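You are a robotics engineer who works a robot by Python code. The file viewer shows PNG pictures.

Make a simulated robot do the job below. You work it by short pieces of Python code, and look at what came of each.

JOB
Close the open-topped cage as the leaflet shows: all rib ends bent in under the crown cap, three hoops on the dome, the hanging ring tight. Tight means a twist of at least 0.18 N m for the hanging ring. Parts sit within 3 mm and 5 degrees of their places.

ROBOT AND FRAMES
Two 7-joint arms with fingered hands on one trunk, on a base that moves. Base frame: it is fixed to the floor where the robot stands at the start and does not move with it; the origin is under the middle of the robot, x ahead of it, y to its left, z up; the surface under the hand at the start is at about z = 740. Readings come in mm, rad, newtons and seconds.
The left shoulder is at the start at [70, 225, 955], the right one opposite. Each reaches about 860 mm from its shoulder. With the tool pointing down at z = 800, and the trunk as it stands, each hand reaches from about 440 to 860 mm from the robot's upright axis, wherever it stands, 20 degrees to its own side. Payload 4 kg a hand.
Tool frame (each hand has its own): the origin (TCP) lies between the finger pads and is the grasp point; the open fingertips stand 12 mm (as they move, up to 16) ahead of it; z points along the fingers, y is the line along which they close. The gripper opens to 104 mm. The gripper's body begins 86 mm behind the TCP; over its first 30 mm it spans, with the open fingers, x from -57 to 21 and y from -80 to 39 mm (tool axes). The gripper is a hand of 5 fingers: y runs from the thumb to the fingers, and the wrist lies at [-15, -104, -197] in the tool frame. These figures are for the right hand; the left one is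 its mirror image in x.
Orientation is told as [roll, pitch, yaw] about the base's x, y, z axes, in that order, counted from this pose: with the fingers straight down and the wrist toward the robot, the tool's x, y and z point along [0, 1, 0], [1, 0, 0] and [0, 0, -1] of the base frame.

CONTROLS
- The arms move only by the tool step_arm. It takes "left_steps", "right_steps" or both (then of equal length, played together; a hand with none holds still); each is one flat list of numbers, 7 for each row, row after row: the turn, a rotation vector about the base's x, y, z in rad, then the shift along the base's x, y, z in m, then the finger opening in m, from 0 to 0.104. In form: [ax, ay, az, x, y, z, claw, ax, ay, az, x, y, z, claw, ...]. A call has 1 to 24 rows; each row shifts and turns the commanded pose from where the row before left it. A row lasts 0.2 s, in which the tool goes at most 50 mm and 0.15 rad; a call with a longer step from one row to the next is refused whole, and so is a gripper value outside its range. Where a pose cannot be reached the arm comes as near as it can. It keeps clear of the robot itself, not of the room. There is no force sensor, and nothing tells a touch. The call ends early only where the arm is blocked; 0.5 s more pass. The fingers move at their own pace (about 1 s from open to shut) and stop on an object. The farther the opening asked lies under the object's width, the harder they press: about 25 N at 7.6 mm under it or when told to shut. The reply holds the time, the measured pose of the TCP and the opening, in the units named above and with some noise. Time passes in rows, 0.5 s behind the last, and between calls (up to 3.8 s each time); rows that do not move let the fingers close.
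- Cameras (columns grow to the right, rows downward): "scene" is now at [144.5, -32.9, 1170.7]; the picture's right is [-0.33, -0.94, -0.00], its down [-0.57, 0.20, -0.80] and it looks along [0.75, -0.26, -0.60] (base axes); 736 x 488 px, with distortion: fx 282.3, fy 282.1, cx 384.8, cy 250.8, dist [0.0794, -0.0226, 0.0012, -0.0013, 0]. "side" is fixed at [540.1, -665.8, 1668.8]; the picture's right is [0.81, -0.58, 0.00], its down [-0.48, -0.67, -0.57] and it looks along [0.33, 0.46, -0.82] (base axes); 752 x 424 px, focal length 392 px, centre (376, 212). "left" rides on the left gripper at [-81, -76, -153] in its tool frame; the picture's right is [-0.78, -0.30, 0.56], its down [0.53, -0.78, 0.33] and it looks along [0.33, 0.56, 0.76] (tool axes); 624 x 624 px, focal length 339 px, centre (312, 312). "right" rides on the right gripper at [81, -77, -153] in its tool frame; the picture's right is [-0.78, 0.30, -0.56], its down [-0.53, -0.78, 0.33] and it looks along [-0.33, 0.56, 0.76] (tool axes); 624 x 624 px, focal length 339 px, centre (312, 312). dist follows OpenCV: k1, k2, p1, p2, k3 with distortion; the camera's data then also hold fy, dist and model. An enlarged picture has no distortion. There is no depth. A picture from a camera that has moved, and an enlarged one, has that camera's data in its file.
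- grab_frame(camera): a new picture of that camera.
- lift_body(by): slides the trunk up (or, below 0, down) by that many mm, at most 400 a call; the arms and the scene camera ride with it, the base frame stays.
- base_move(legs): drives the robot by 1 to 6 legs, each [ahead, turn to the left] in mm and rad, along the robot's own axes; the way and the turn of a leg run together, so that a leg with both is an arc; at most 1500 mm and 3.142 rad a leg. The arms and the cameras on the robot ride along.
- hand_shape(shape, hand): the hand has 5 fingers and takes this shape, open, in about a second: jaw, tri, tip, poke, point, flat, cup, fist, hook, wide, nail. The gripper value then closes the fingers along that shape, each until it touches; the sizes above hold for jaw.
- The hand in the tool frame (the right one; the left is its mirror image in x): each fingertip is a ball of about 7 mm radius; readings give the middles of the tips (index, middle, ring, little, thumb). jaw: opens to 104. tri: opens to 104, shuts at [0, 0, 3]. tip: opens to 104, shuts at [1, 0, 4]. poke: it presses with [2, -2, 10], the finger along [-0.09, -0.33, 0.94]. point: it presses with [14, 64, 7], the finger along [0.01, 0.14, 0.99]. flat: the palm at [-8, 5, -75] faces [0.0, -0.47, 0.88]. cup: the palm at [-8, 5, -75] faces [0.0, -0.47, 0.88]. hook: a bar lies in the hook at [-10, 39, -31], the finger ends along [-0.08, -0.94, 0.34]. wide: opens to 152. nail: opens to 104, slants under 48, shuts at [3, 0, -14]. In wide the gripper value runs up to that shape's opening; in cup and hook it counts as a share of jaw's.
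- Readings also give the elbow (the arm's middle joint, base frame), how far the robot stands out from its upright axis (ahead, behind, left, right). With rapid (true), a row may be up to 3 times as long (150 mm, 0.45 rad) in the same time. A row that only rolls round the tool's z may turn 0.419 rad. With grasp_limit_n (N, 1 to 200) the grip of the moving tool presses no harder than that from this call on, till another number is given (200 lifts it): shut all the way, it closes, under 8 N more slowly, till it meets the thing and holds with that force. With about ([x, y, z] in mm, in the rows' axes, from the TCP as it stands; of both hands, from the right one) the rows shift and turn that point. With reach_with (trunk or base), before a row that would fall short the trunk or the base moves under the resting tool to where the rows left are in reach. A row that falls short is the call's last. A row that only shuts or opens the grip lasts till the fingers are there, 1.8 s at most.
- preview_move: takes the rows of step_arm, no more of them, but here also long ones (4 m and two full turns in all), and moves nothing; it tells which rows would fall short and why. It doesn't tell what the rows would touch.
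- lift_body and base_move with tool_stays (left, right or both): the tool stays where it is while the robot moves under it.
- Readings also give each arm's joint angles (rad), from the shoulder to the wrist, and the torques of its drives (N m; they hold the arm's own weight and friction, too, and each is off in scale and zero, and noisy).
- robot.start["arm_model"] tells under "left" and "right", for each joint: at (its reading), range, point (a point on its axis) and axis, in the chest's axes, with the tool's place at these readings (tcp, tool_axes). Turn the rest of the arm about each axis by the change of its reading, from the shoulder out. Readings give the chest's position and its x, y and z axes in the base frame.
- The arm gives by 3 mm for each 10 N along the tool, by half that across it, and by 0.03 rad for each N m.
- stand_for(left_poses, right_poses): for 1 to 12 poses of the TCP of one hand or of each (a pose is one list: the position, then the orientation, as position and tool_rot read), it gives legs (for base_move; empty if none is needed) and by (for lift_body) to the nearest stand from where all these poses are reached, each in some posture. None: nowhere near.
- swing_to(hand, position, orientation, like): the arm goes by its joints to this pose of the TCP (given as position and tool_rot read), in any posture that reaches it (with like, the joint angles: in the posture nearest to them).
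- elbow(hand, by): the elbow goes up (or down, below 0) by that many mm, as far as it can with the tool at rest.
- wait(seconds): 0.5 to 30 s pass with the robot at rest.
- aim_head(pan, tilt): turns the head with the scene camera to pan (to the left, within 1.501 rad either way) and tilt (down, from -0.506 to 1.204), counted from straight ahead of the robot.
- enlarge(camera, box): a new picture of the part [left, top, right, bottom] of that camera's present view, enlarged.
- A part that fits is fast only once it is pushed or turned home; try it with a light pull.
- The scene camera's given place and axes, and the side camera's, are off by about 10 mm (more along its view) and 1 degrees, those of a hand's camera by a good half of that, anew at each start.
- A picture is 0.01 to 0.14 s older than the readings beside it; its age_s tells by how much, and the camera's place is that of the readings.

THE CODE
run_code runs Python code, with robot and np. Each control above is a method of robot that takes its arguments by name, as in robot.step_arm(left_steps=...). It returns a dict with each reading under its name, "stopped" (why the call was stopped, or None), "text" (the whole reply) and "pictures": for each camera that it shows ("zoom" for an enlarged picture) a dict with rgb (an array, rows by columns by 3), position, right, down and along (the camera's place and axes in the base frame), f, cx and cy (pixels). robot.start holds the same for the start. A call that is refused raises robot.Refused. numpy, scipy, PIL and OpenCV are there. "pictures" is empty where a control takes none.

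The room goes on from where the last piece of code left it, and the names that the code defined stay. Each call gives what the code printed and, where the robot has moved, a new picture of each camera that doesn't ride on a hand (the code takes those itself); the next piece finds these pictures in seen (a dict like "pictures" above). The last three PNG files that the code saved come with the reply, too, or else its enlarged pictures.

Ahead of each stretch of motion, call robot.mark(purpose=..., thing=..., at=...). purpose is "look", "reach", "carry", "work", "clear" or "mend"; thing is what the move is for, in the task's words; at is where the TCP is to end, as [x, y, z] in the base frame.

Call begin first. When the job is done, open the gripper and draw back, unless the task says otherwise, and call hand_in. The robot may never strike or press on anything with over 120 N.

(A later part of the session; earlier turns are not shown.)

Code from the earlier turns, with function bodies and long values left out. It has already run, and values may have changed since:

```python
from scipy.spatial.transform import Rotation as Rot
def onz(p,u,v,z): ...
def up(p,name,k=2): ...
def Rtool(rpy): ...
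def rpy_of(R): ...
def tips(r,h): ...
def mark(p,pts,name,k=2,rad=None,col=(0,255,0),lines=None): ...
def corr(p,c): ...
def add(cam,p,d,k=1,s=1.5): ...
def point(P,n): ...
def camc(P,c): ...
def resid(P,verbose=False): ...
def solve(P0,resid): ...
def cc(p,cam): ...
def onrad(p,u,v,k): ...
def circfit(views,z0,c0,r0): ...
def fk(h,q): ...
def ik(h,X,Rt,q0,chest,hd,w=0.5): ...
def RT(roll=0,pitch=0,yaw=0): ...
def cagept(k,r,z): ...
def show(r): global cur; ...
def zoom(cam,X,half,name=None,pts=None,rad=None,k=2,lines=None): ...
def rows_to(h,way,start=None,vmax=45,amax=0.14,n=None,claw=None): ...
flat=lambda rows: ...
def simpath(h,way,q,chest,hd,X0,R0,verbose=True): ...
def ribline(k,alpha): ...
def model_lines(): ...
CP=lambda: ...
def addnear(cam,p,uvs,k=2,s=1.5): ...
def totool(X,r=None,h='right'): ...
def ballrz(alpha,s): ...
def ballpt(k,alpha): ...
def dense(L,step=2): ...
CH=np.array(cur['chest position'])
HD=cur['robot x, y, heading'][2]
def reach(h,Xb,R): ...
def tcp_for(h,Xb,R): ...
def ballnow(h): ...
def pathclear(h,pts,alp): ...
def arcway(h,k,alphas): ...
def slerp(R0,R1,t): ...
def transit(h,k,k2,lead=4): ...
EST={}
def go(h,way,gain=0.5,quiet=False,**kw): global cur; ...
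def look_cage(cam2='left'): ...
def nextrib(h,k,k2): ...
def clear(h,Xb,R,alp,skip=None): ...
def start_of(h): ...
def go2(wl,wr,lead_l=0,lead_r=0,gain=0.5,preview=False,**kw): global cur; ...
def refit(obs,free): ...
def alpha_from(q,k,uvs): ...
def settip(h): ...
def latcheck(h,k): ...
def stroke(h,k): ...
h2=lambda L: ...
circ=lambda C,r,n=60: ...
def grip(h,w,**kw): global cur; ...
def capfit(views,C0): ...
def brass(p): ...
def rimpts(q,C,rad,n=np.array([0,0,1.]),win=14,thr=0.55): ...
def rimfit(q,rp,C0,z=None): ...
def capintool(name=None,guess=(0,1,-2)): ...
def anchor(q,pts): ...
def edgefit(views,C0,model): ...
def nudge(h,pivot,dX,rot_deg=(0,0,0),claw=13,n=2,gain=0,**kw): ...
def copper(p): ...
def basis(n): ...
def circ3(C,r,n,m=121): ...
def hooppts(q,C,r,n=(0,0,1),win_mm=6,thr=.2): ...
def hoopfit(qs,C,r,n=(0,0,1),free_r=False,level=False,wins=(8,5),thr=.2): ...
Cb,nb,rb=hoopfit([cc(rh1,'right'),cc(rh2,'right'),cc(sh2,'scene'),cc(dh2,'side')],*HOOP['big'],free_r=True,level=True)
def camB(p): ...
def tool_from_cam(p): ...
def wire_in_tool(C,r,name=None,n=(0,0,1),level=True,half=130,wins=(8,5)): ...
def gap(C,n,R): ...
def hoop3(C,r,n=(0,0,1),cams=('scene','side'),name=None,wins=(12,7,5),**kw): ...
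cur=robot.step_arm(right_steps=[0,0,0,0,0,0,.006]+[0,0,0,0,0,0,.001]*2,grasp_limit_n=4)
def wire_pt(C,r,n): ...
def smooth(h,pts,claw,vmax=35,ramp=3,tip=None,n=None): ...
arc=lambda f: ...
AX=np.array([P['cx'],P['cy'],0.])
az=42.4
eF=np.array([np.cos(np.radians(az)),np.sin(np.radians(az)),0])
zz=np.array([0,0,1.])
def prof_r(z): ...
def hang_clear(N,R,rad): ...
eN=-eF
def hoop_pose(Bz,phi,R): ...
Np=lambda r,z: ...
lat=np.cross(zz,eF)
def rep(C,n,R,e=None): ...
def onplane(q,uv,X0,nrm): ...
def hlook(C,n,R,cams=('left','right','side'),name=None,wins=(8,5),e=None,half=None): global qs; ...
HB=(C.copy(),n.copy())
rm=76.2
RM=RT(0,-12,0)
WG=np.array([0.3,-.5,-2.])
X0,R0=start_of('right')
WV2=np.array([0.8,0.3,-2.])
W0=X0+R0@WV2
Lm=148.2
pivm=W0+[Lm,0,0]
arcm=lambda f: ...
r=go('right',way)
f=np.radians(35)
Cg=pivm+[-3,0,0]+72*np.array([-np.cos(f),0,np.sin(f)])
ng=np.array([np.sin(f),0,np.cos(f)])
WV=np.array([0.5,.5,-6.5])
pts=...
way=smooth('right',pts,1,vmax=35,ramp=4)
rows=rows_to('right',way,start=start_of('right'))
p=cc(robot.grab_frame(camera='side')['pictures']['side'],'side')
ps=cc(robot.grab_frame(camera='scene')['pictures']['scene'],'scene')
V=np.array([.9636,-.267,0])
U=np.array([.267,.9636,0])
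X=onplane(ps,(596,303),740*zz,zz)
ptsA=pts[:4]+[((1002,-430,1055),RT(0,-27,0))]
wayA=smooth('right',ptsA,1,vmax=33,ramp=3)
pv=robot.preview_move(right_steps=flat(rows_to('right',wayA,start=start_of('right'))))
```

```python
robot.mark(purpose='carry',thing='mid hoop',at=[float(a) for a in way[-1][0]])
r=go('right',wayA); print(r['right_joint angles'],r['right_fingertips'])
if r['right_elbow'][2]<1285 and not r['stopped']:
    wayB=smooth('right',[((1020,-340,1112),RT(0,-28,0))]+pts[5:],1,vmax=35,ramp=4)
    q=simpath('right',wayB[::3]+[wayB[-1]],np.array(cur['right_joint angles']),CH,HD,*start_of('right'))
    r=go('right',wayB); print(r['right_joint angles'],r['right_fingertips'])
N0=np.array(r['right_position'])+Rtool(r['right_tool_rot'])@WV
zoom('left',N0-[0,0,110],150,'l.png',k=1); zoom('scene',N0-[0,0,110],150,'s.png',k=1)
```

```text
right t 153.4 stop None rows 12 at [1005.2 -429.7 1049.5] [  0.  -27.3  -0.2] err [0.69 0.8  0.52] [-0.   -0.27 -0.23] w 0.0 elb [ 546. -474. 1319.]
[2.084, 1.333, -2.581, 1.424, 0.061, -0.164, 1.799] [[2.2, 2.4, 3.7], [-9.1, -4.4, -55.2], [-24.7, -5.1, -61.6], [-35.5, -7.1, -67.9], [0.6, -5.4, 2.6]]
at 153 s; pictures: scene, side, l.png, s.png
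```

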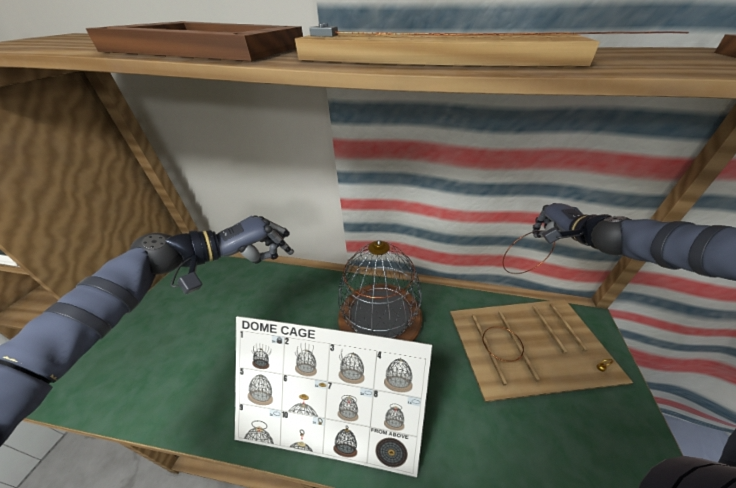

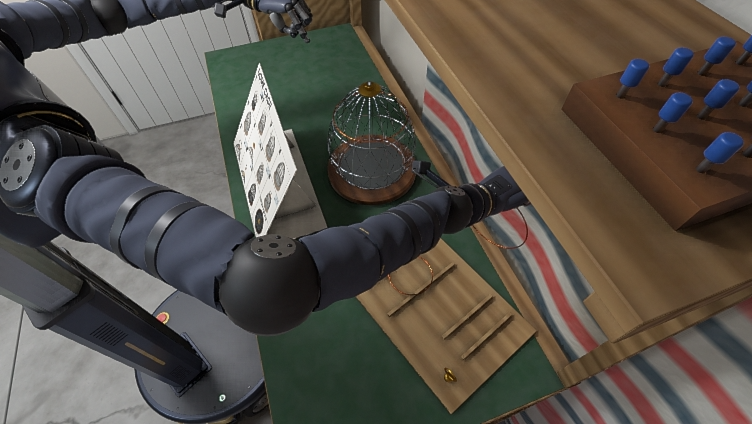

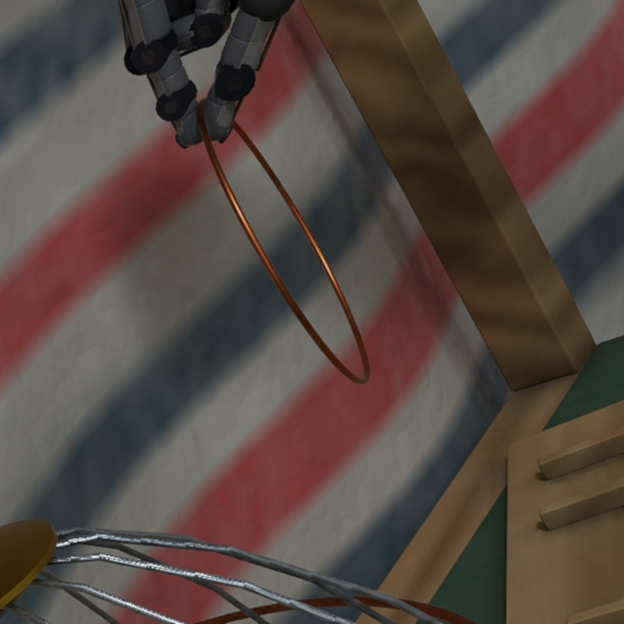

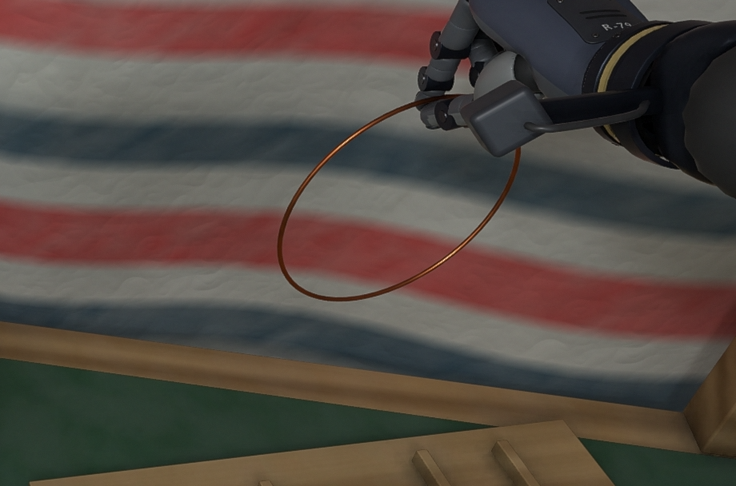

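```python
r=robot.elbow(hand='right',by=-110); cur=r; print(r['stopped'],r['right_elbow'],r['right_joint angles'],r['right_position'],r['right_fingertips'],r['time'])
EST['right']=(np.array(r['right_position'])*.5+.5*EST['right'][0],EST['right'][1])
wayB=smooth('right',[((1020,-340,1112),RT(0,-28,0))]+pts[5:],1,vmax=35,ramp=4)
q=simpath('right',wayB[::3]+[wayB[-1]],np.array(cur['right_joint angles']),CH,HD,*start_of('right'))
```

```text
None [513.2, -483.0, 1219.5] [0.461, 1.335, -0.569, 1.426, 0.909, -0.37, 0.518] [1004.7, -429.2, 1049.1] [[2.2, 2.4, 3.7], [-9.1, -4.4, -55.2], [-24.7, -5.1, -61.6], [-35.5, -7.1, -67.9], [0.6, -5.4, 2.6]] 156.3
[1006. -423. 1054.] 0.0 [ 0.47  1.33 -0.56  1.44  0.89 -0.4   0.53] elb [ 517. -479. 1217.] wr [ 823. -437. 1182.]
[1018. -360. 1095.] 0.0 [ 0.58  1.24 -0.52  1.57  0.72 -0.63  0.64] elb [ 537. -466. 1201.] wr [ 834. -375. 1221.]
[1041. -272. 1141.] 0.0 [ 0.78  1.04 -0.55  1.64  0.55 -0.89  0.68] elb [ 588. -425. 1176.] wr [ 853. -287. 1262.]
[1060. -177. 1167.] 0.0 [ 0.94  0.81 -0.63  1.62  0.4  -1.07  0.72] elb [ 642. -365. 1163.] wr [ 871. -195. 1286.]
[1071.  -76. 1179.] 0.0 [ 1.05  0.61 -0.71  1.53  0.35 -1.1   0.7 ] elb [ 679. -304. 1165.] wr [ 884. -113. 1297.]
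[1063.   13. 1180.] 0.0 [ 1.11  0.53 -0.76  1.44  0.61 -0.93  0.43] elb [ 693. -277. 1172.] wr [ 898.  -81. 1299.]
[1044.   49. 1177.] 0.0 [ 1.12  0.52 -0.78  1.38  0.95 -0.83  0.09] elb [ 695. -275. 1176.] wr [ 910.  -85. 1295.]
[1041.   51. 1176.] 0.0 [ 1.12  0.53 -0.78  1.38  0.99 -0.83  0.05] elb [ 695. -276. 1176.] wr [ 911.  -87. 1295.]
at 156 s; pictures: scene, side
```

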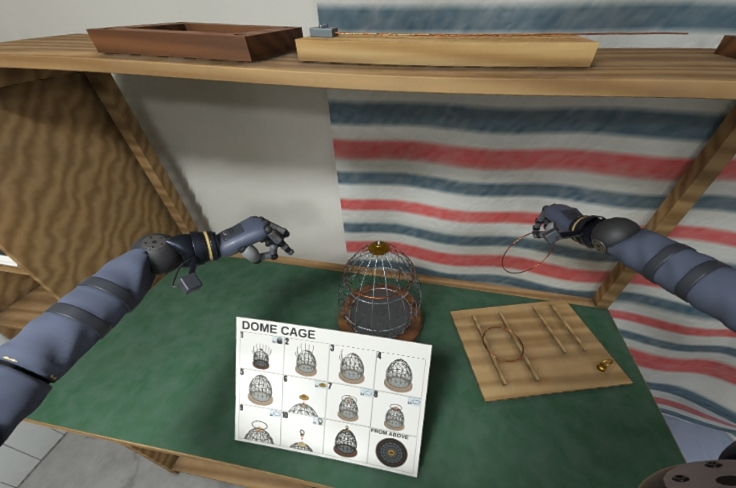

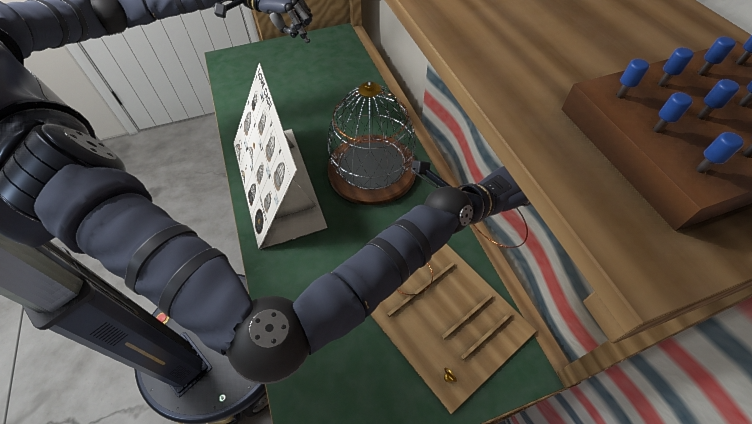

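```python
robot.mark(purpose='carry',thing='mid hoop',at=[float(a) for a in wayB[-1][0]])
r=go('right',wayB); print(r['right_joint angles'],r['right_fingertips'])
N0=np.array(r['right_position'])+Rtool(r['right_tool_rot'])@WV
zoom('left',N0-[0,0,110],150,'l.png',k=1); zoom('scene',N0-[0,0,110],150,'s.png',k=1)
```

```text
right t 160.8 stop None rows 20 at [1040.2   51.3 1174.9] [  0.1 -29.9  42.5] err [-0.54 -0.19 -1.22] [0.01 0.13 0.11] w 0.0 elb [ 696. -279. 1175.]
[1.124, 0.531, -0.78, 1.386, 0.998, -0.827, 0.051] [[2.2, 2.4, 3.7], [-9.1, -4.4, -55.2], [-24.7, -5.1, -61.6], [-35.5, -7.1, -67.9], [0.6, -5.4, 2.6]]
at 161 s; pictures: scene, side, l.png, s.png
```

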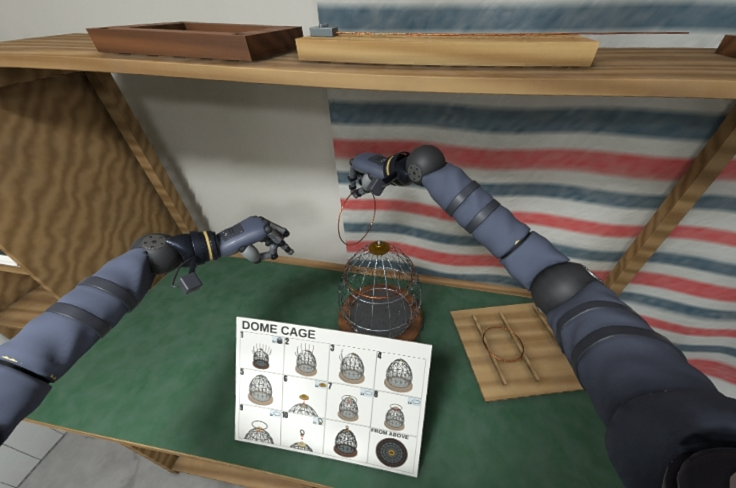

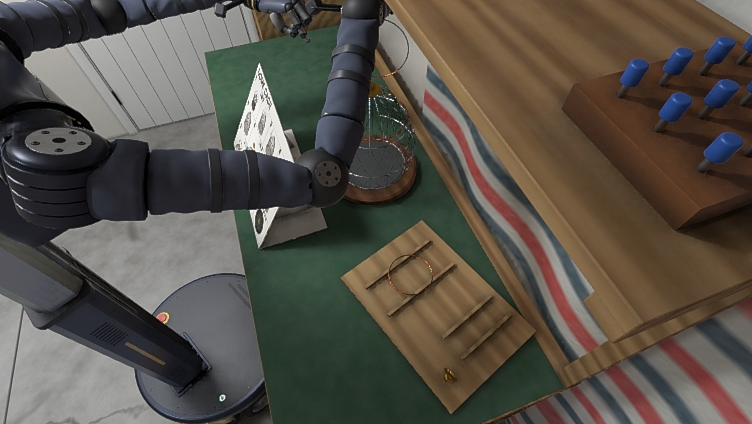

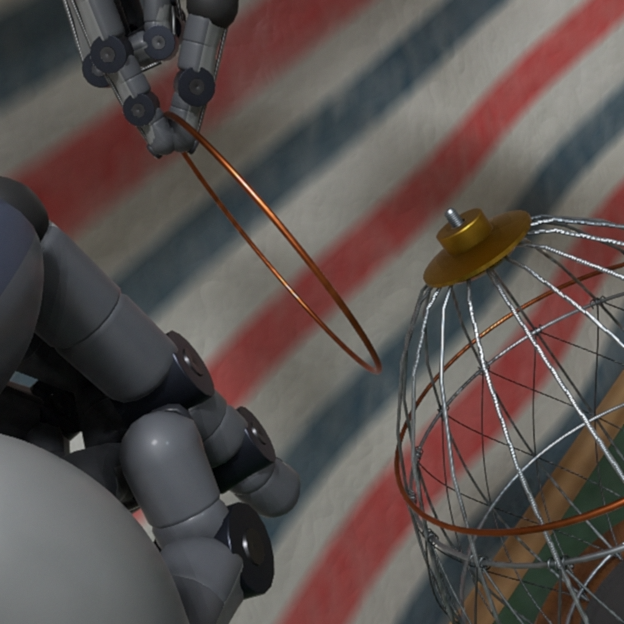

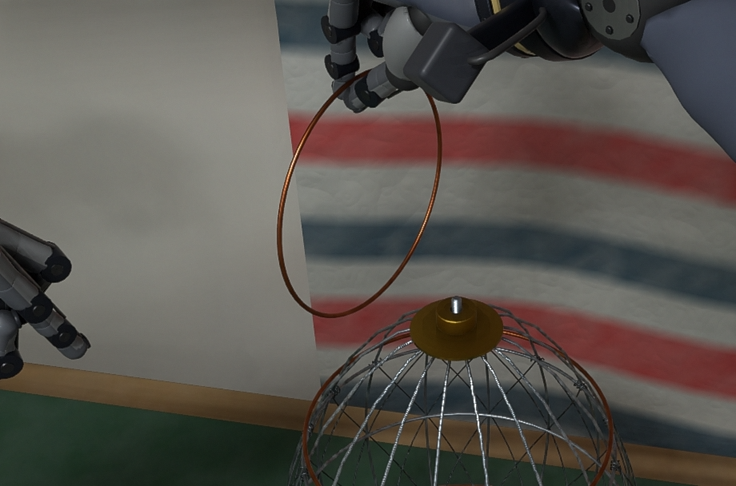

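```python
def rotcam(q,Rr):
    q2=dict(q)
    for k in ['position','right','down','along']: q2[k]=Rr@np.array(q[k],float)
    return q2
def hoop_any(qs,C,r,n,wins=(12,7,5)):
    n=np.array(n,float)/np.linalg.norm(n); ax=np.cross(n,zz); Rr=Rot.from_rotvec(ax/np.linalg.norm(ax)*np.arccos(n@zz)).as_matrix()
    C2,n2,_=hoopfit([rotcam(q,Rr) for q in qs],Rr@C,r,zz,wins=wins); return Rr.T@C2,Rr.T@n2
def hang(N0,R,yaw0):
    qq={c:cc(zoom(c,N0-R*zz,R+40),c) for c in ['left','scene','right']}
    n0=np.array([np.cos(np.radians(yaw0)),np.sin(np.radians(yaw0)),0])
    for cs in (['right'],['left','scene'],['left']):
        C2,n2=hoop_any([qq[c] for c in cs],N0-R*zz,R,n0); print(cs,C2,'yaw',np.degrees(np.arctan2(n2[1],n2[0])),'lean',np.degrees(np.arcsin(n2[2])))
    mark(qq['left'],None,'l.png',k=1,lines=[circ3(C2,R,n2)])
hang(N0,rm,az+13)
```

```text
hoop [ -653.5  -2178.58  -373.46] tilt [ 78.7  -80.84] r 76.2 n [0] rms 0.0
['right'] [ 363.45 -704.43 2164.35] yaw -27.143612438712843 lean 16.365425906623205
hoop [   51.12 -1379.89   627.3 ] tilt [ 4.24 -1.07] r 76.2 n [78, 71] rms 0.19
['left', 'scene'] [1035.82   47.52 1106.81] yaw 51.305874263406565 lean -1.530227744795329
hoop [   50.34 -1381.04   623.94] tilt [15.15 -6.32] r 76.2 n [79] rms 0.03
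['left'] [1033.92   44.74 1108.19] yaw 39.45270206347975 lean -3.440020712243869
at 161 s; pictures: l.png
```

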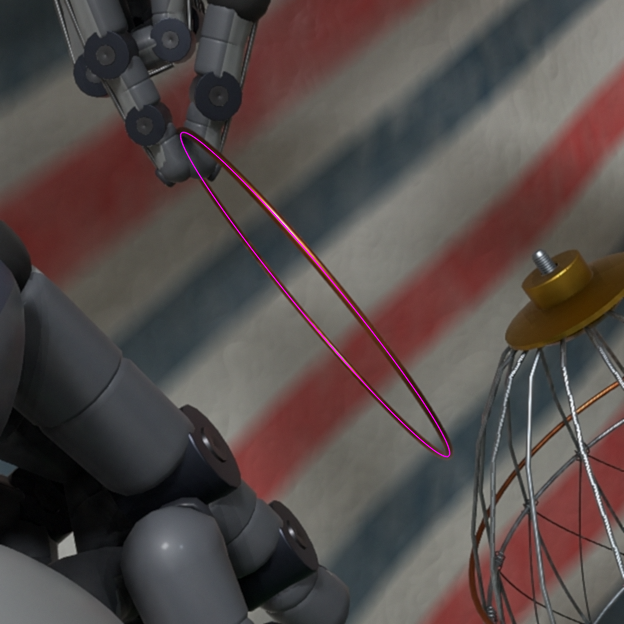

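```python
RN3=RT(0,-30,az-10); WV=np.array([1.4,-.5,-6.])
pts=[(Np(-51.8,1179),RT(0,-30,az-7))]+[(Np(*a),RN3) for a in [(-16.8,1169.5),(14.4,1149),(41.8,1120),(62,1083),(70.8,1056),(74.8,1034),(76.1,1013)]]
way=smooth('right',pts,1,vmax=20,ramp=3)
q=simpath('right',way[::4]+[way[-1]],np.array(cur['right_joint angles']),CH,HD,*start_of('right'))
robot.mark(purpose='carry',thing='mid hoop',at=[float(a) for a in way[-1][0]])
r=go('right',way); print(r['right_fingertips'])
ph=np.radians(5); C,n=hlook(AX+1007*zz,np.cos(ph)*zz-np.sin(ph)*eN,rm,name=['left','scene','right'],wins=(9,6,5))
```

```text
[1036.   47. 1175.] 0.0 [ 1.11  0.54 -0.78  1.43  0.93 -0.84  0.13] elb [ 692. -282. 1173.] wr [ 901.  -87. 1294.]
[ 986.   -0. 1157.] 0.0 [ 0.93  0.69 -0.7   1.76  0.69 -0.94  0.42] elb [ 655. -331. 1145.] wr [ 835. -114. 1276.]
[ 947.  -36. 1101.] 0.0 [ 0.71  0.83 -0.66  1.91  0.63 -0.82  0.48] elb [ 606. -378. 1125.] wr [ 795. -150. 1220.]
[ 929.  -53. 1027.] 0.0 [ 0.51  0.86 -0.64  1.9   0.51 -0.66  0.52] elb [ 568. -392. 1102.] wr [ 777. -166. 1146.]
[ 928.  -53. 1008.] 0.0 [ 0.47  0.85 -0.65  1.88  0.48 -0.61  0.52] elb [ 562. -390. 1094.] wr [ 777. -167. 1127.]
right t 164.2 stop None rows 15 at [ 927.1  -55.  1008. ] [ -0.5 -30.   32.7] err [-1.08 -1.71 -0.05] [-0.32 -0.23  0.09] w 0.0 elb [ 564. -392. 1100.]
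[[2.2, 2.4, 3.7], [-9.1, -4.4, -55.2], [-24.7, -5.1, -61.6], [-35.5, -7.1, -67.9], [0.6, -5.4, 2.6]]
hoop [ 979.73   -5.45 1010.88] tilt [5.76 2.44] r 76.2 n [68] rms 0.3
left   off fwd -2.6 lat -1.4 z 1010.9 | tilt fwd 5.9 lat -2.1 tot 6.3 gaps [ 1.3  3.3  5.7  8.2 10.5 12.2 13.1 13.  11.9  9.9  7.3  4.6  2.2  0.5 -0.3  0. ]
hoop [ 892.07 -512.81 1379.31] tilt [ 76.49 -51.32] r 76.2 n [0] rms 0.0
right   off fwd -409.5 lat -317.0 z 1379.3 | tilt fwd 30.0 lat -56.7 tot 77.0 gaps [-555.1 -554.8 -553.1 -550.4 -547.  -540.7 -530.7 -519.4 -513.  -515.  -524.8 -535.4 -544.3 -548.6 -551.8 -554. ]
hoop [ 980.92   -6.76 1009.45] tilt [5.79 2.24] r 76.2 n [66] rms 0.31
side   off fwd -2.6 lat -3.2 z 1009.4 | tilt fwd 5.8 lat -2.2 tot 6.2 gaps [-0.1  1.5  3.7  6.1  8.5 10.5 11.9 12.4 11.8 10.2  7.8  5.   2.4  0.3 -0.8 -1. ]
hoop [ 981.86   -5.09 1007.68] tilt [5.48 2.1 ] r 76.2 n [59, 66] rms 0.44
scene+side   off fwd -0.8 lat -2.6 z 1007.7 | tilt fwd 5.5 lat -2.1 tot 5.9 gaps [ 0.5  1.8  3.5  5.3  7.   8.4  9.3  9.6  9.1  8.   6.2  4.1  2.1  0.6 -0.2 -0.2]
at 164 s; pictures: scene, side, left.png, scene.png, right.png
```

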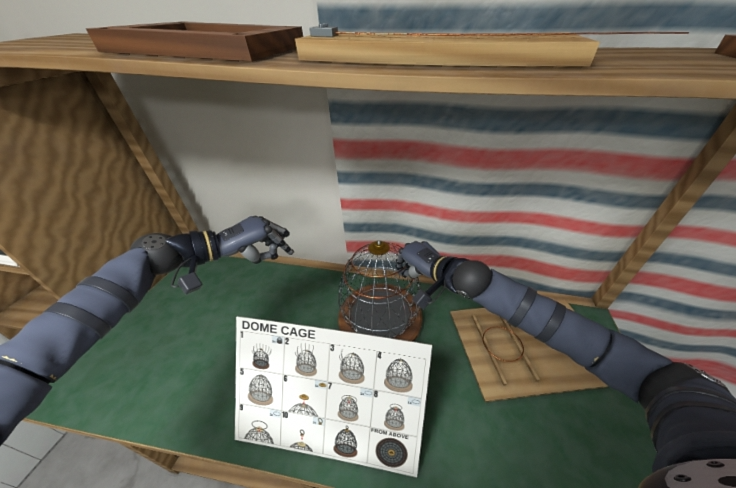

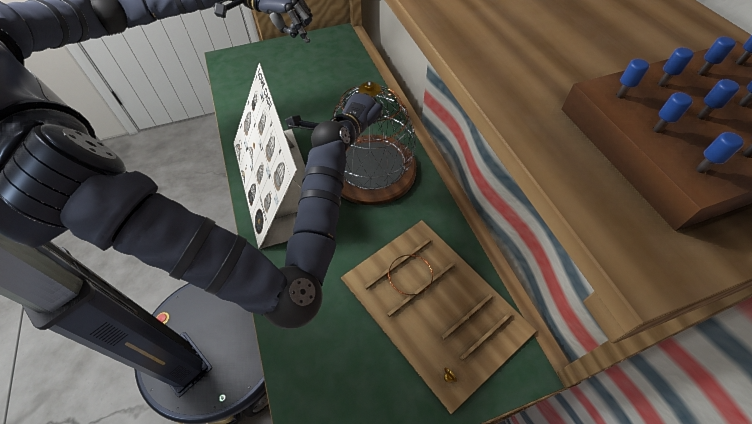

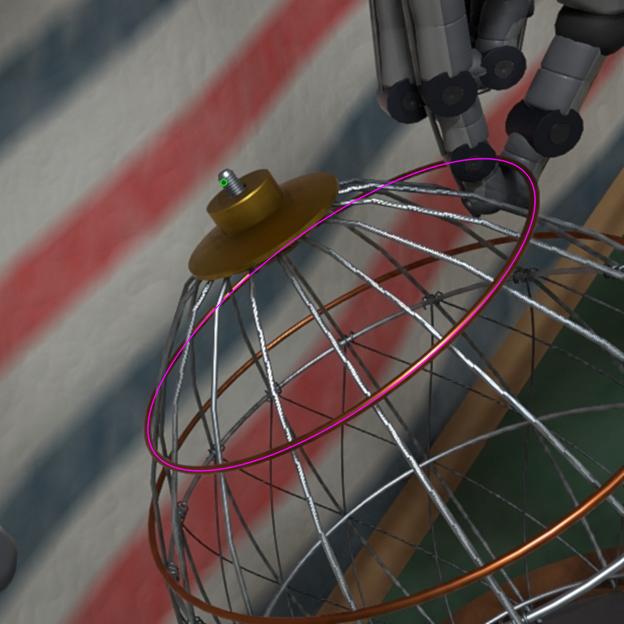

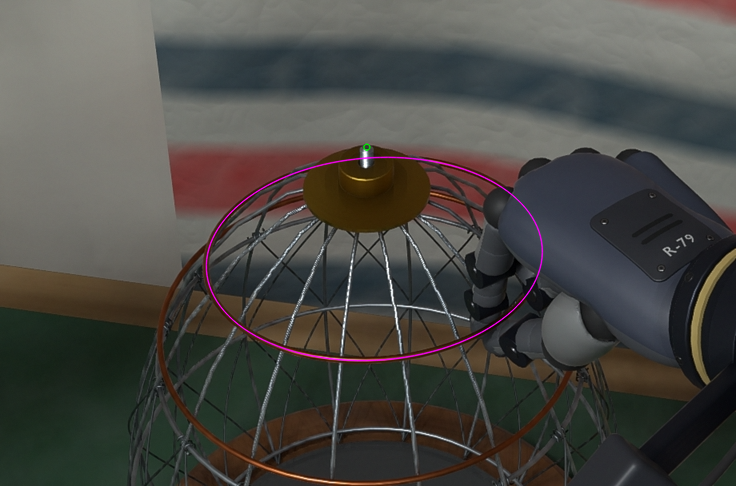

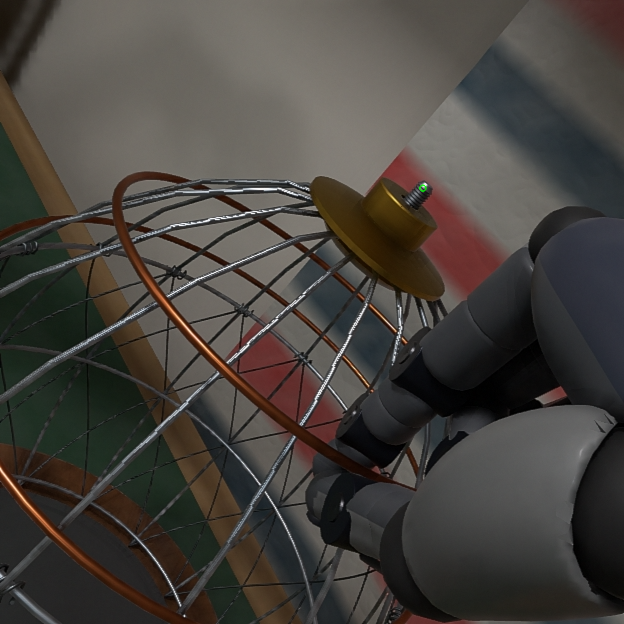

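```python
X0,R0=start_of('right'); N1=X0+R0@WV-13*zz+4*lat; RN4=RT(0,-30,az-6)
robot.mark(purpose='carry',thing='mid hoop',at=[float(a) for a in N1-RN4@WV])
r=go('right',smooth('right',[(N1,RN4)],1,vmax=5,ramp=2),gain=.3)
ph=np.radians(1); C,n=hlook(AX+1001*zz,np.cos(ph)*zz-np.sin(ph)*eN-.015*lat,rm,name=['left','scene','right'],wins=(7,5))
```

```text
right t 165.3 stop None rows 4 at [924.3 -50.2 995.5] [  0.  -29.9  36.2] err [-0.58  0.73  0.48] [-0.05  0.07 -0.25] w 0.0 elb [ 568. -399. 1106.]
hoop [ 979.12   -2.97 1003.61] tilt [1.57 0.7 ] r 76.2 n [75] rms 0.24
left   off fwd -1.4 lat 0.8 z 1003.6 | tilt fwd 1.6 lat -0.5 tot 1.7 gaps [ 1.   2.   3.   4.   4.7  5.1  5.   4.6  3.8  2.9  1.8  0.9  0.2 -0.2 -0.1  0.3]
hoop [985.96   1.82 999.13] tilt [0.98 0.5 ] r 76.2 n [59] rms 0.38
right   off fwd 6.9 lat -0.2 z 999.1 | tilt fwd 1.1 lat -0.3 tot 1.1 gaps [ 3.7  2.4  0.6 -1.2 -3.  -4.1 -4.8 -4.8 -4.2 -2.9 -1.3  0.5  2.3  3.7  4.4  4.5]
hoop [ 979.95   -4.97 1002.71] tilt [1.61 0.75] r 76.2 n [62] rms 0.27
side   off fwd -2.2 lat -1.2 z 1002.7 | tilt fwd 1.7 lat -0.5 tot 1.8 gaps [-0.9 -0.2  0.8  1.9  3.1  4.1  4.8  5.   4.8  4.1  3.   1.8  0.6 -0.4 -1.  -1.2]
hoop [ 981.39   -2.61 1000.22] tilt [1.22 0.5 ] r 76.2 n [53, 61] rms 0.27
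scene+side   off fwd 0.5 lat -0.4 z 1000.2 | tilt fwd 1.2 lat -0.5 tot 1.3 gaps [ 0.   0.2  0.4  0.6  0.8  0.9  1.   1.   0.9  0.8  0.6  0.4  0.2 -0.  -0.1 -0.1]
at 165 s; pictures: scene, side, left.png, scene.png, right.png
```

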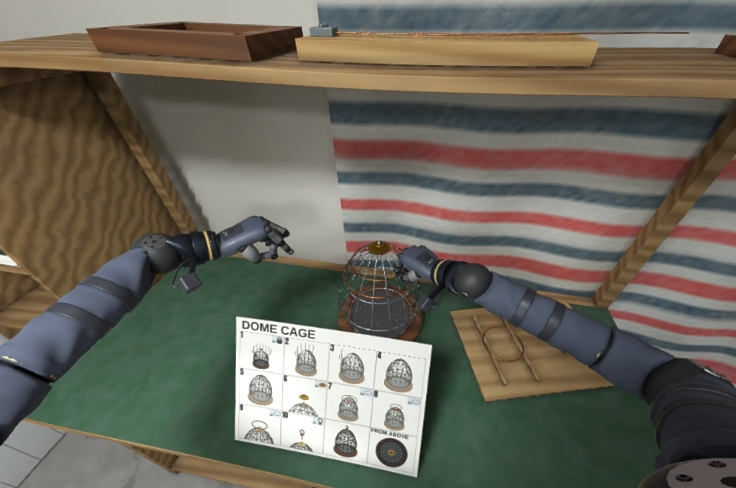

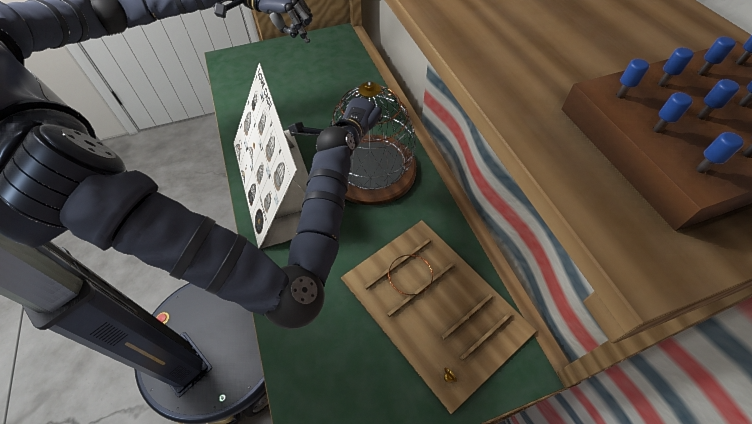

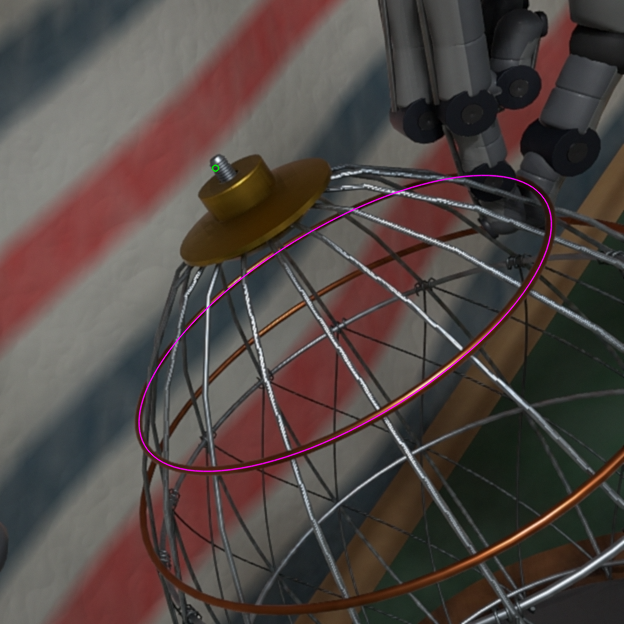

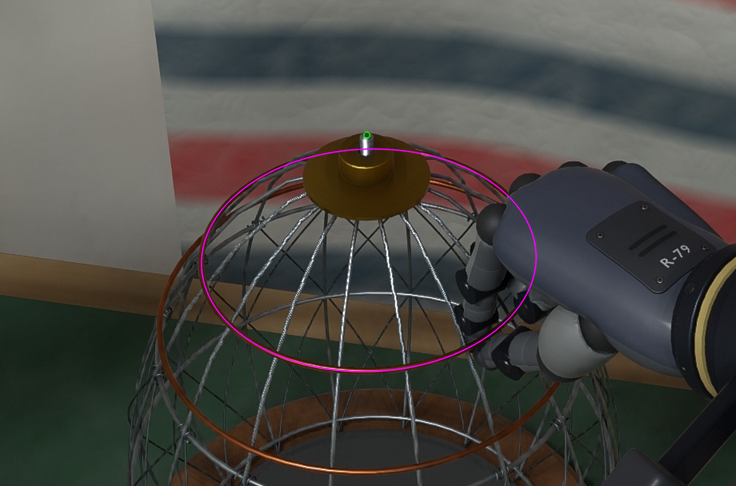

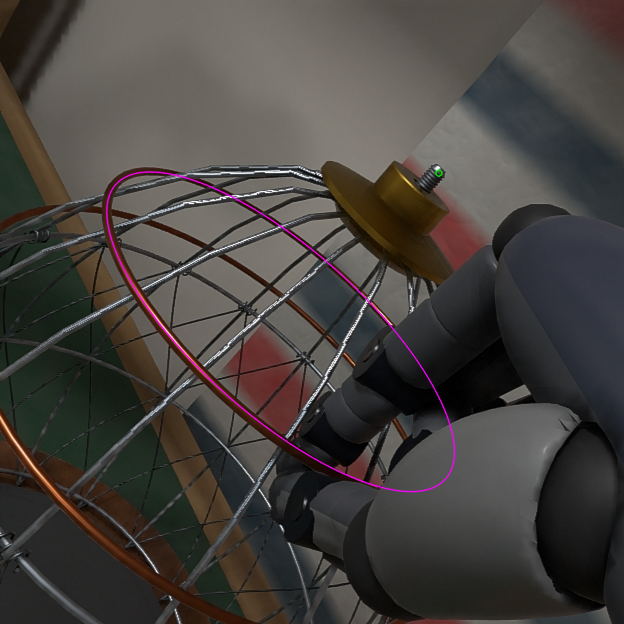

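```python
X0,R0=start_of('right'); eH=-np.array([np.cos(np.radians(az-6)),np.sin(np.radians(az-6)),0])
Xa=X0-3*zz+.8*eH
robot.mark(purpose='carry',thing='mid hoop',at=[float(a) for a in Xa])
r=go('right',[(Xa,R0,1,2.)],gain=0)
Xb=Xa+3.6*eH+1.5*zz-1*lat; Xc=Xb+32*zz
robot.mark(purpose='clear',thing='mid hoop',at=[float(a) for a in Xc])
r=go('right',[(Xa+(Xb-Xa)/3,R0,5,5),(Xa+(Xb-Xa)*2/3,R0,9,5),(Xb,R0,13,5),(Xb+.01,R0,13,5),(Xb+6*zz,R0,13,7),(Xb+17*zz,R0,13,12),(Xc,R0,13,16)],gain=0.3)
C,n=hlook(AX+1000*zz,zz+.01*eF-.01*lat,rm,name=['left','scene'],wins=(6,5))
print('large'); hlook(HB[0],HB[1],rb,wins=(5,))
rs=54.9
qd=cc(zoom('side',np.array([854.2,-355.7,761.6]),90),'side'); qsn=cc(zoom('scene',np.array([854.2,-355.7,761.6]),90),'scene')
Cs,ns,_=hoopfit([qd,qsn],np.array([854.2,-355.7,761.6]),rs,level=True,wins=(12,7,5))
mark(qd,[Cs],'d.png',k=1,lines=[circ3(Cs,rs,zz)])
```

```text
right t 166.2 stop None rows 2 at [924.3 -50.7 993.5] [  0.  -29.9  36.2] err [0.24 0.48 1.34] [-0.04  0.05 -0.17] w 0.0 elb [ 564. -399. 1103.]
right t 168.0 stop None rows 7 at [ 922.1  -53.6 1026.1] [  0.  -29.9  36.2] err [0.26 0.46 0.44] [-0.04  0.05 -0.17] w 15.2 elb [ 570. -407. 1117.]
hoop [ 978.27   -3.39 1002.75] tilt [-0.59 -0.24] r 76.2 n [79] rms 0.12
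left   off fwd -2.3 lat 1.1 z 1002.7 | tilt fwd -0.6 lat 0.2 tot 0.6 gaps [1.2 1.8 2.4 2.9 3.3 3.5 3.5 3.2 2.7 2.1 1.5 1.  0.6 0.4 0.4 0.7]
hoop [ 979.69   -3.06 1000.74] tilt [-0.53 -0.47] r 76.2 n [61] rms 0.27
right   off fwd -1.0 lat 0.4 z 1000.7 | tilt fwd -0.7 lat 0.0 tot 0.7 gaps [0.7 0.9 1.  1.1 1.2 1.2 1.1 1.  0.9 0.7 0.5 0.4 0.4 0.4 0.4 0.6]
hoop [ 979.61   -4.93 1001.12] tilt [-0.61 -0.31] r 76.2 n [59] rms 0.31
side   off fwd -2.4 lat -0.9 z 1001.1 | tilt fwd -0.7 lat 0.2 tot 0.7 gaps [-0.7 -0.5 -0.2  0.4  1.   1.6  2.2  2.5  2.7  2.5  2.2  1.6  1.   0.3 -0.2 -0.5]
hoop [980.51  -3.32 999.41] tilt [-0.99 -0.38] r 76.2 n [53, 58] rms 0.34
scene+side   off fwd -0.6 lat -0.4 z 999.4 | tilt fwd -1.0 lat 0.4 tot 1.1 gaps [-0.1 -0.3 -0.5 -0.6 -0.7 -0.6 -0.4 -0.2  0.1  0.3  0.5  0.6  0.6  0.5  0.4  0.1]
large
hoop [978.72  -2.21 966.51] tilt [0.02 1.02] r 97.67 n [55] rms 0.07
left   off fwd -1.2 lat 1.7 z 966.5 | tilt fwd 0.7 lat 0.7 tot 1.0 gaps [ 0.8  1.6  2.3  2.9  3.3  3.4  3.3  2.9  2.3  1.6  0.9  0.3 -0.2 -0.3 -0.2  0.2]
hoop [979.85  -1.69 964.71] tilt [0.2  0.92] r 97.67 n [84] rms 0.14
right   off fwd -0.0 lat 1.3 z 964.7 | tilt fwd 0.8 lat 0.5 tot 0.9 gaps [ 1.   1.3  1.7  1.8  1.9  1.8  1.5  1.2  0.8  0.4  0.2 -0.  -0.1  0.   0.3  0.6]
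hoop [980.49  -2.91 964.43] tilt [0.13 0.99] r 97.67 n [59] rms 0.61
side   off fwd -0.4 lat -0.0 z 964.4 | tilt fwd 0.8 lat 0.6 tot 1.0 gaps [-0.1 -0.   0.2  0.5  0.9  1.2  1.5  1.7  1.7  1.6  1.4  1.1  0.7  0.4  0.1 -0.1]
hoop [980.91  -1.84 962.93] tilt [-0.02  0.99] r 97.68 n [71, 59] rms 0.58
scene+side   off fwd 0.7 lat 0.5 z 962.9 | tilt fwd 0.7 lat 0.7 tot 1.0 gaps [0.4 0.3 0.3 0.2 0.1 0.1 0.  0.  0.1 0.1 0.2 0.3 0.4 0.5 0.5 0.5]
hoop [ 854.37 -355.68  760.58] tilt [-0.  0.] r 54.9 n [120, 120] rms 0.39
at 168 s; pictures: scene, side, left.png, scene.png, d.png
```

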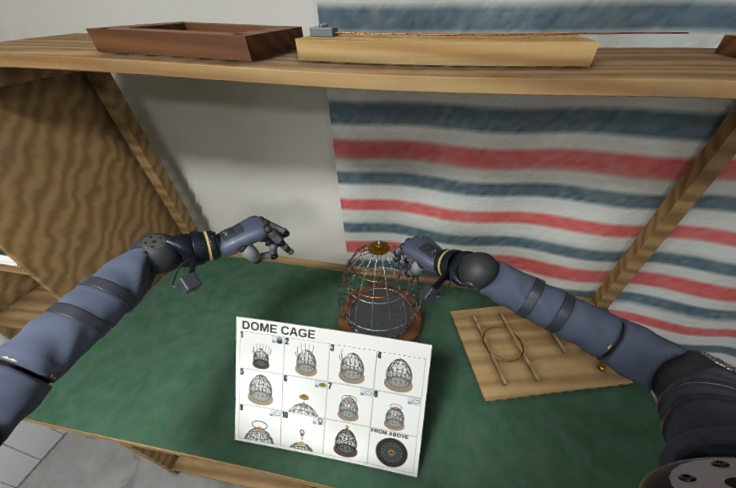

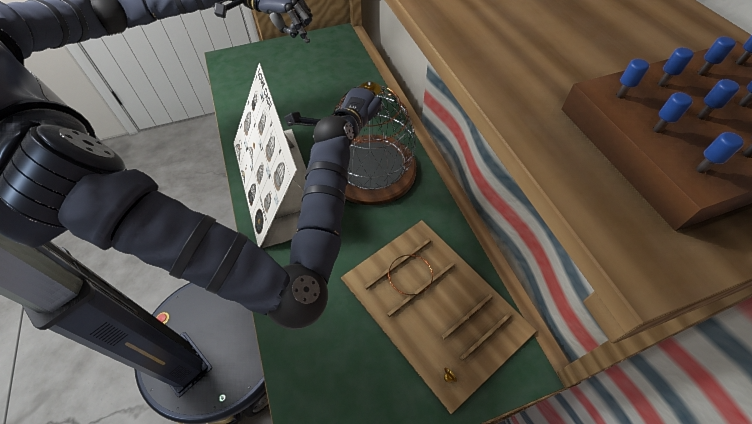

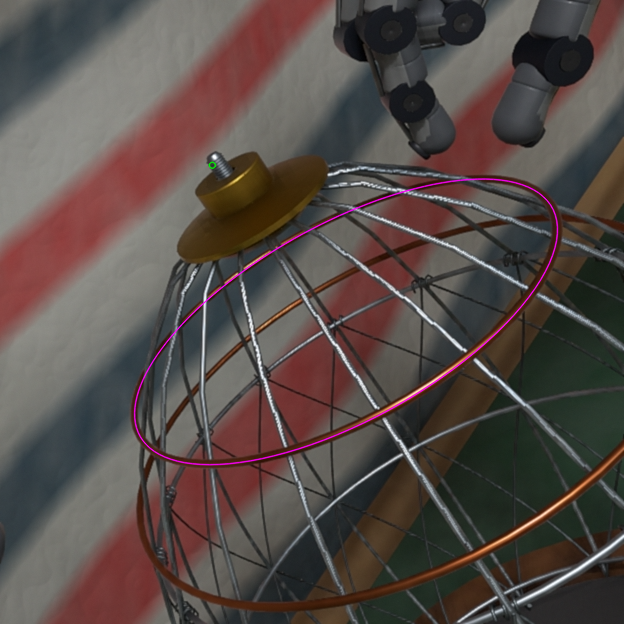

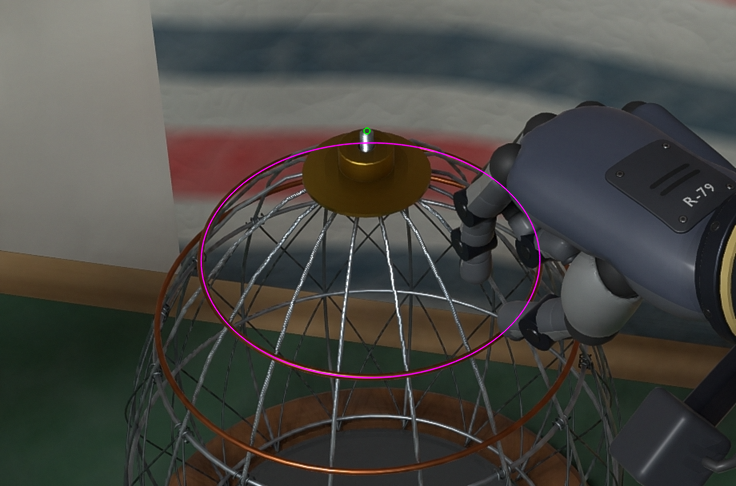

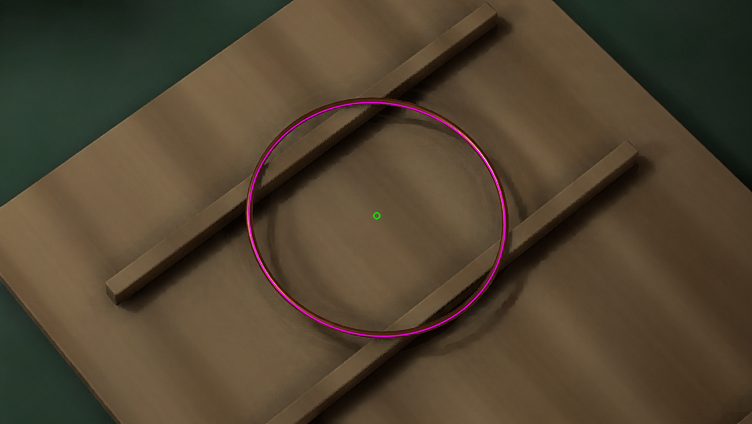

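```python
HM=(C.copy(),n.copy())
Cs=np.array([854.3,-355.7,761.5]); Ws=Cs-[rs,0,0]
Ls=97.; 
arcs=lambda f:Ws+[Ls,0,0]+(Ls+max(0,f-45)/45*12)*np.array([-np.cos(np.radians(f)),0,np.sin(np.radians(f))])-np.array([0,0,max(0,f-45)/45*12])
X0,R0=start_of('right')
for pit,yw in [(-12,0),(-16,0)]:
    RS=RT(0,pit,yw)
    w1=[(X0+[-14,-35,15],RT(0,-29,32)),([860,-220,985],RT(0,-23,18)),([812,-330,870],RT(0,pit-3,yw+4)),(Ws+[0,0,28],RS),(Ws,RS),(arcs(35),RT(0,-19,0)),(arcs(65),RT(0,-22,0)),(arcs(90),RT(0,-24,0)),([915,-340,930],RT(0,-25,0)),([975,-260,1060],RT(0,-28,0)),([1035,-140,1135],RT(0,-30,3)),([1050,-30,1150],RT(0,-30,15)),(AX+68*eF+1148*zz,RT(0,-30,az))]
    q=simpath('right',w1,np.array(cur['right_joint angles']),CH,HD,X0,R0); print()
```

```text
[ 908.  -89. 1041.] 0.0 [ 0.47  1.02 -0.63  2.    0.56 -0.63  0.58] elb [ 549. -429. 1135.] wr [ 757. -201. 1163.]
[ 860. -220.  985.] 0.0 [-0.11  1.29 -0.27  2.08  0.3  -0.54  0.99] elb [ 470. -486. 1191.] wr [ 700. -288. 1126.]
[ 812. -330.  870.] 0.0 [-0.52  1.17 -0.04  1.89  0.11 -0.47  1.14] elb [ 412. -485. 1166.] wr [ 661. -355. 1033.]
[ 799. -356.  790.] 0.0 [-0.4   1.01 -0.18  1.67  0.05 -0.4   1.09] elb [ 403. -460. 1117.] wr [ 656. -371.  961.]
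[ 799. -356.  762.] 0.0 [-0.35  0.94 -0.22  1.58  0.02 -0.35  1.06] elb [ 403. -446. 1096.] wr [ 656. -371.  933.]
[ 817. -356.  817.] 0.0 [-0.45  0.93 -0.04  1.7  -0.05 -0.36  1.09] elb [ 385. -450. 1102.] wr [ 654. -371.  970.]
[ 853. -356.  849.] 0.0 [-0.36  0.97 -0.07  1.7  -0.02 -0.37  1.08] elb [ 406. -454. 1108.] wr [ 682. -371.  993.]
[ 896. -356.  858.] 0.0 [-0.18  0.98 -0.17  1.6   0.02 -0.35  1.05] elb [ 439. -447. 1102.] wr [ 721. -371.  996.]
[ 915. -340.  930.] 0.0 [-0.14  1.11 -0.18  1.75  0.15 -0.5   1.06] elb [ 457. -467. 1139.] wr [ 737. -355. 1065.]
[ 975. -260. 1060.] 0.0 [ 0.36  1.05 -0.36  1.86  0.35 -0.87  0.86] elb [ 532. -441. 1138.] wr [ 790. -275. 1185.]
[1035. -140. 1135.] 0.0 [ 0.8   0.72 -0.54  1.72  0.29 -1.1   0.71] elb [ 631. -347. 1124.] wr [ 847. -165. 1254.]
[1050.  -30. 1150.] 0.0 [ 0.94  0.54 -0.65  1.58  0.36 -1.04  0.58] elb [ 670. -288. 1133.] wr [ 871.  -93. 1269.]
[1031.   43. 1148.] 0.0 [ 1.02  0.53 -0.7   1.43  0.95 -0.83  0.02] elb [ 681. -281. 1149.] wr [ 901.  -95. 1267.]

[ 908.  -89. 1041.] 0.0 [ 0.47  1.02 -0.63  2.    0.56 -0.63  0.58] elb [ 549. -429. 1135.] wr [ 757. -201. 1163.]
[ 860. -220.  985.] 0.0 [-0.11  1.29 -0.27  2.08  0.3  -0.54  0.99] elb [ 470. -486. 1191.] wr [ 700. -288. 1126.]
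[ 812. -330.  870.] 0.0 [-0.56  1.06  0.03  1.89  0.02 -0.43  1.11] elb [ 390. -474. 1143.] wr [ 650. -356. 1022.]
[ 799. -356.  790.] 0.0 [-0.45  0.91 -0.08  1.67 -0.05 -0.35  1.07] elb [ 382. -447. 1098.] wr [ 645. -371.  950.]
[ 799. -356.  762.] 0.0 [-0.39  0.85 -0.12  1.57 -0.09 -0.29  1.05] elb [ 383. -432. 1078.] wr [ 645. -371.  922.]
[ 817. -356.  817.] 0.0 [-0.45  0.93 -0.04  1.7  -0.05 -0.36  1.08] elb [ 384. -450. 1102.] wr [ 654. -371.  970.]
[ 853. -356.  849.] 0.0 [-0.36  0.97 -0.06  1.7  -0.01 -0.37  1.08] elb [ 406. -454. 1107.] wr [ 682. -371.  993.]
[ 896. -356.  858.] 0.0 [-0.18  0.97 -0.17  1.6   0.03 -0.35  1.04] elb [ 438. -447. 1101.] wr [ 721. -371.  996.]
[ 915. -340.  930.] 0.0 [-0.14  1.11 -0.17  1.75  0.15 -0.5   1.05] elb [ 456. -466. 1138.] wr [ 737. -355. 1065.]
[ 975. -260. 1060.] 0.0 [ 0.36  1.05 -0.35  1.86  0.35 -0.87  0.86] elb [ 532. -441. 1137.] wr [ 790. -275. 1185.]
[1035. -140. 1135.] 0.0 [ 0.8   0.72 -0.54  1.72  0.29 -1.1   0.71] elb [ 631. -347. 1124.] wr [ 847. -165. 1254.]
[1050.  -30. 1150.] 0.0 [ 0.94  0.54 -0.64  1.58  0.36 -1.04  0.58] elb [ 670. -287. 1133.] wr [ 871.  -93. 1269.]
[1031.   43. 1148.] 0.0 [ 1.02  0.53 -0.7   1.43  0.95 -0.83  0.02] elb [ 681. -280. 1149.] wr [ 901.  -95. 1267.]
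at 168 s; pictures: none, as the robot has not moved
```

```python
X0,R0=start_of('right')
pts=[(X0+R0@WG+[-16,-38,14],RT(0,-29,32)),([860,-220,985],RT(0,-23,18)),([812,-330,870],RT(0,-15,4)),(Ws+[0,0,28],RM)]
way=smooth('right',pts,12,vmax=44,ramp=3,tip=WG)
rows=rows_to('right',way,start=start_of('right')); print(len(rows))
robot.mark(purpose='reach',thing='small hoop',at=[float(a) for a in Ws-RM@WG])
r=go('right',way); print(r['right_joint angles'],r['right_fingertips'])
qd=cc(zoom('side',Cs,90),'side'); hoopfit([qd],Cs,rs,level=True,wins=(12,7,5))
C2,n2,W2=wire_in_tool(Cs,rs,'r.png',half=90)
```

```text
13
right t 171.1 stop None rows 13 at [ 799.8 -357.4  786.4] [  0.3 -12.1   0.4] err [-0.5  -1.4  -1.25] [ 0.28 -0.09  0.46] w 10.9 elb [ 413. -469. 1127.]
[-0.379, 1.052, -0.241, 1.656, -0.024, -0.375, 1.216] [[0.2, 13.1, 4.9], [-9.5, -3.9, -48.2], [-25.7, -7.3, -55.9], [-36.5, -7.9, -63.1], [0.2, -13.0, 3.3]]
hoop [ 853.97 -356.39  763.22] tilt [-0.  0.] r 54.9 n [80] rms 0.19
hoop [ 855.74 -355.21  760.87] tilt [-0. -0.] r 54.9 n [81] rms 0.23
wire in tool [ 0.41 -5.4  26.11] centre [ 0.97 48.29 37.6 ] normal [ 0.01  0.21 -0.98]
at 171 s; pictures: scene, side, r.png
```

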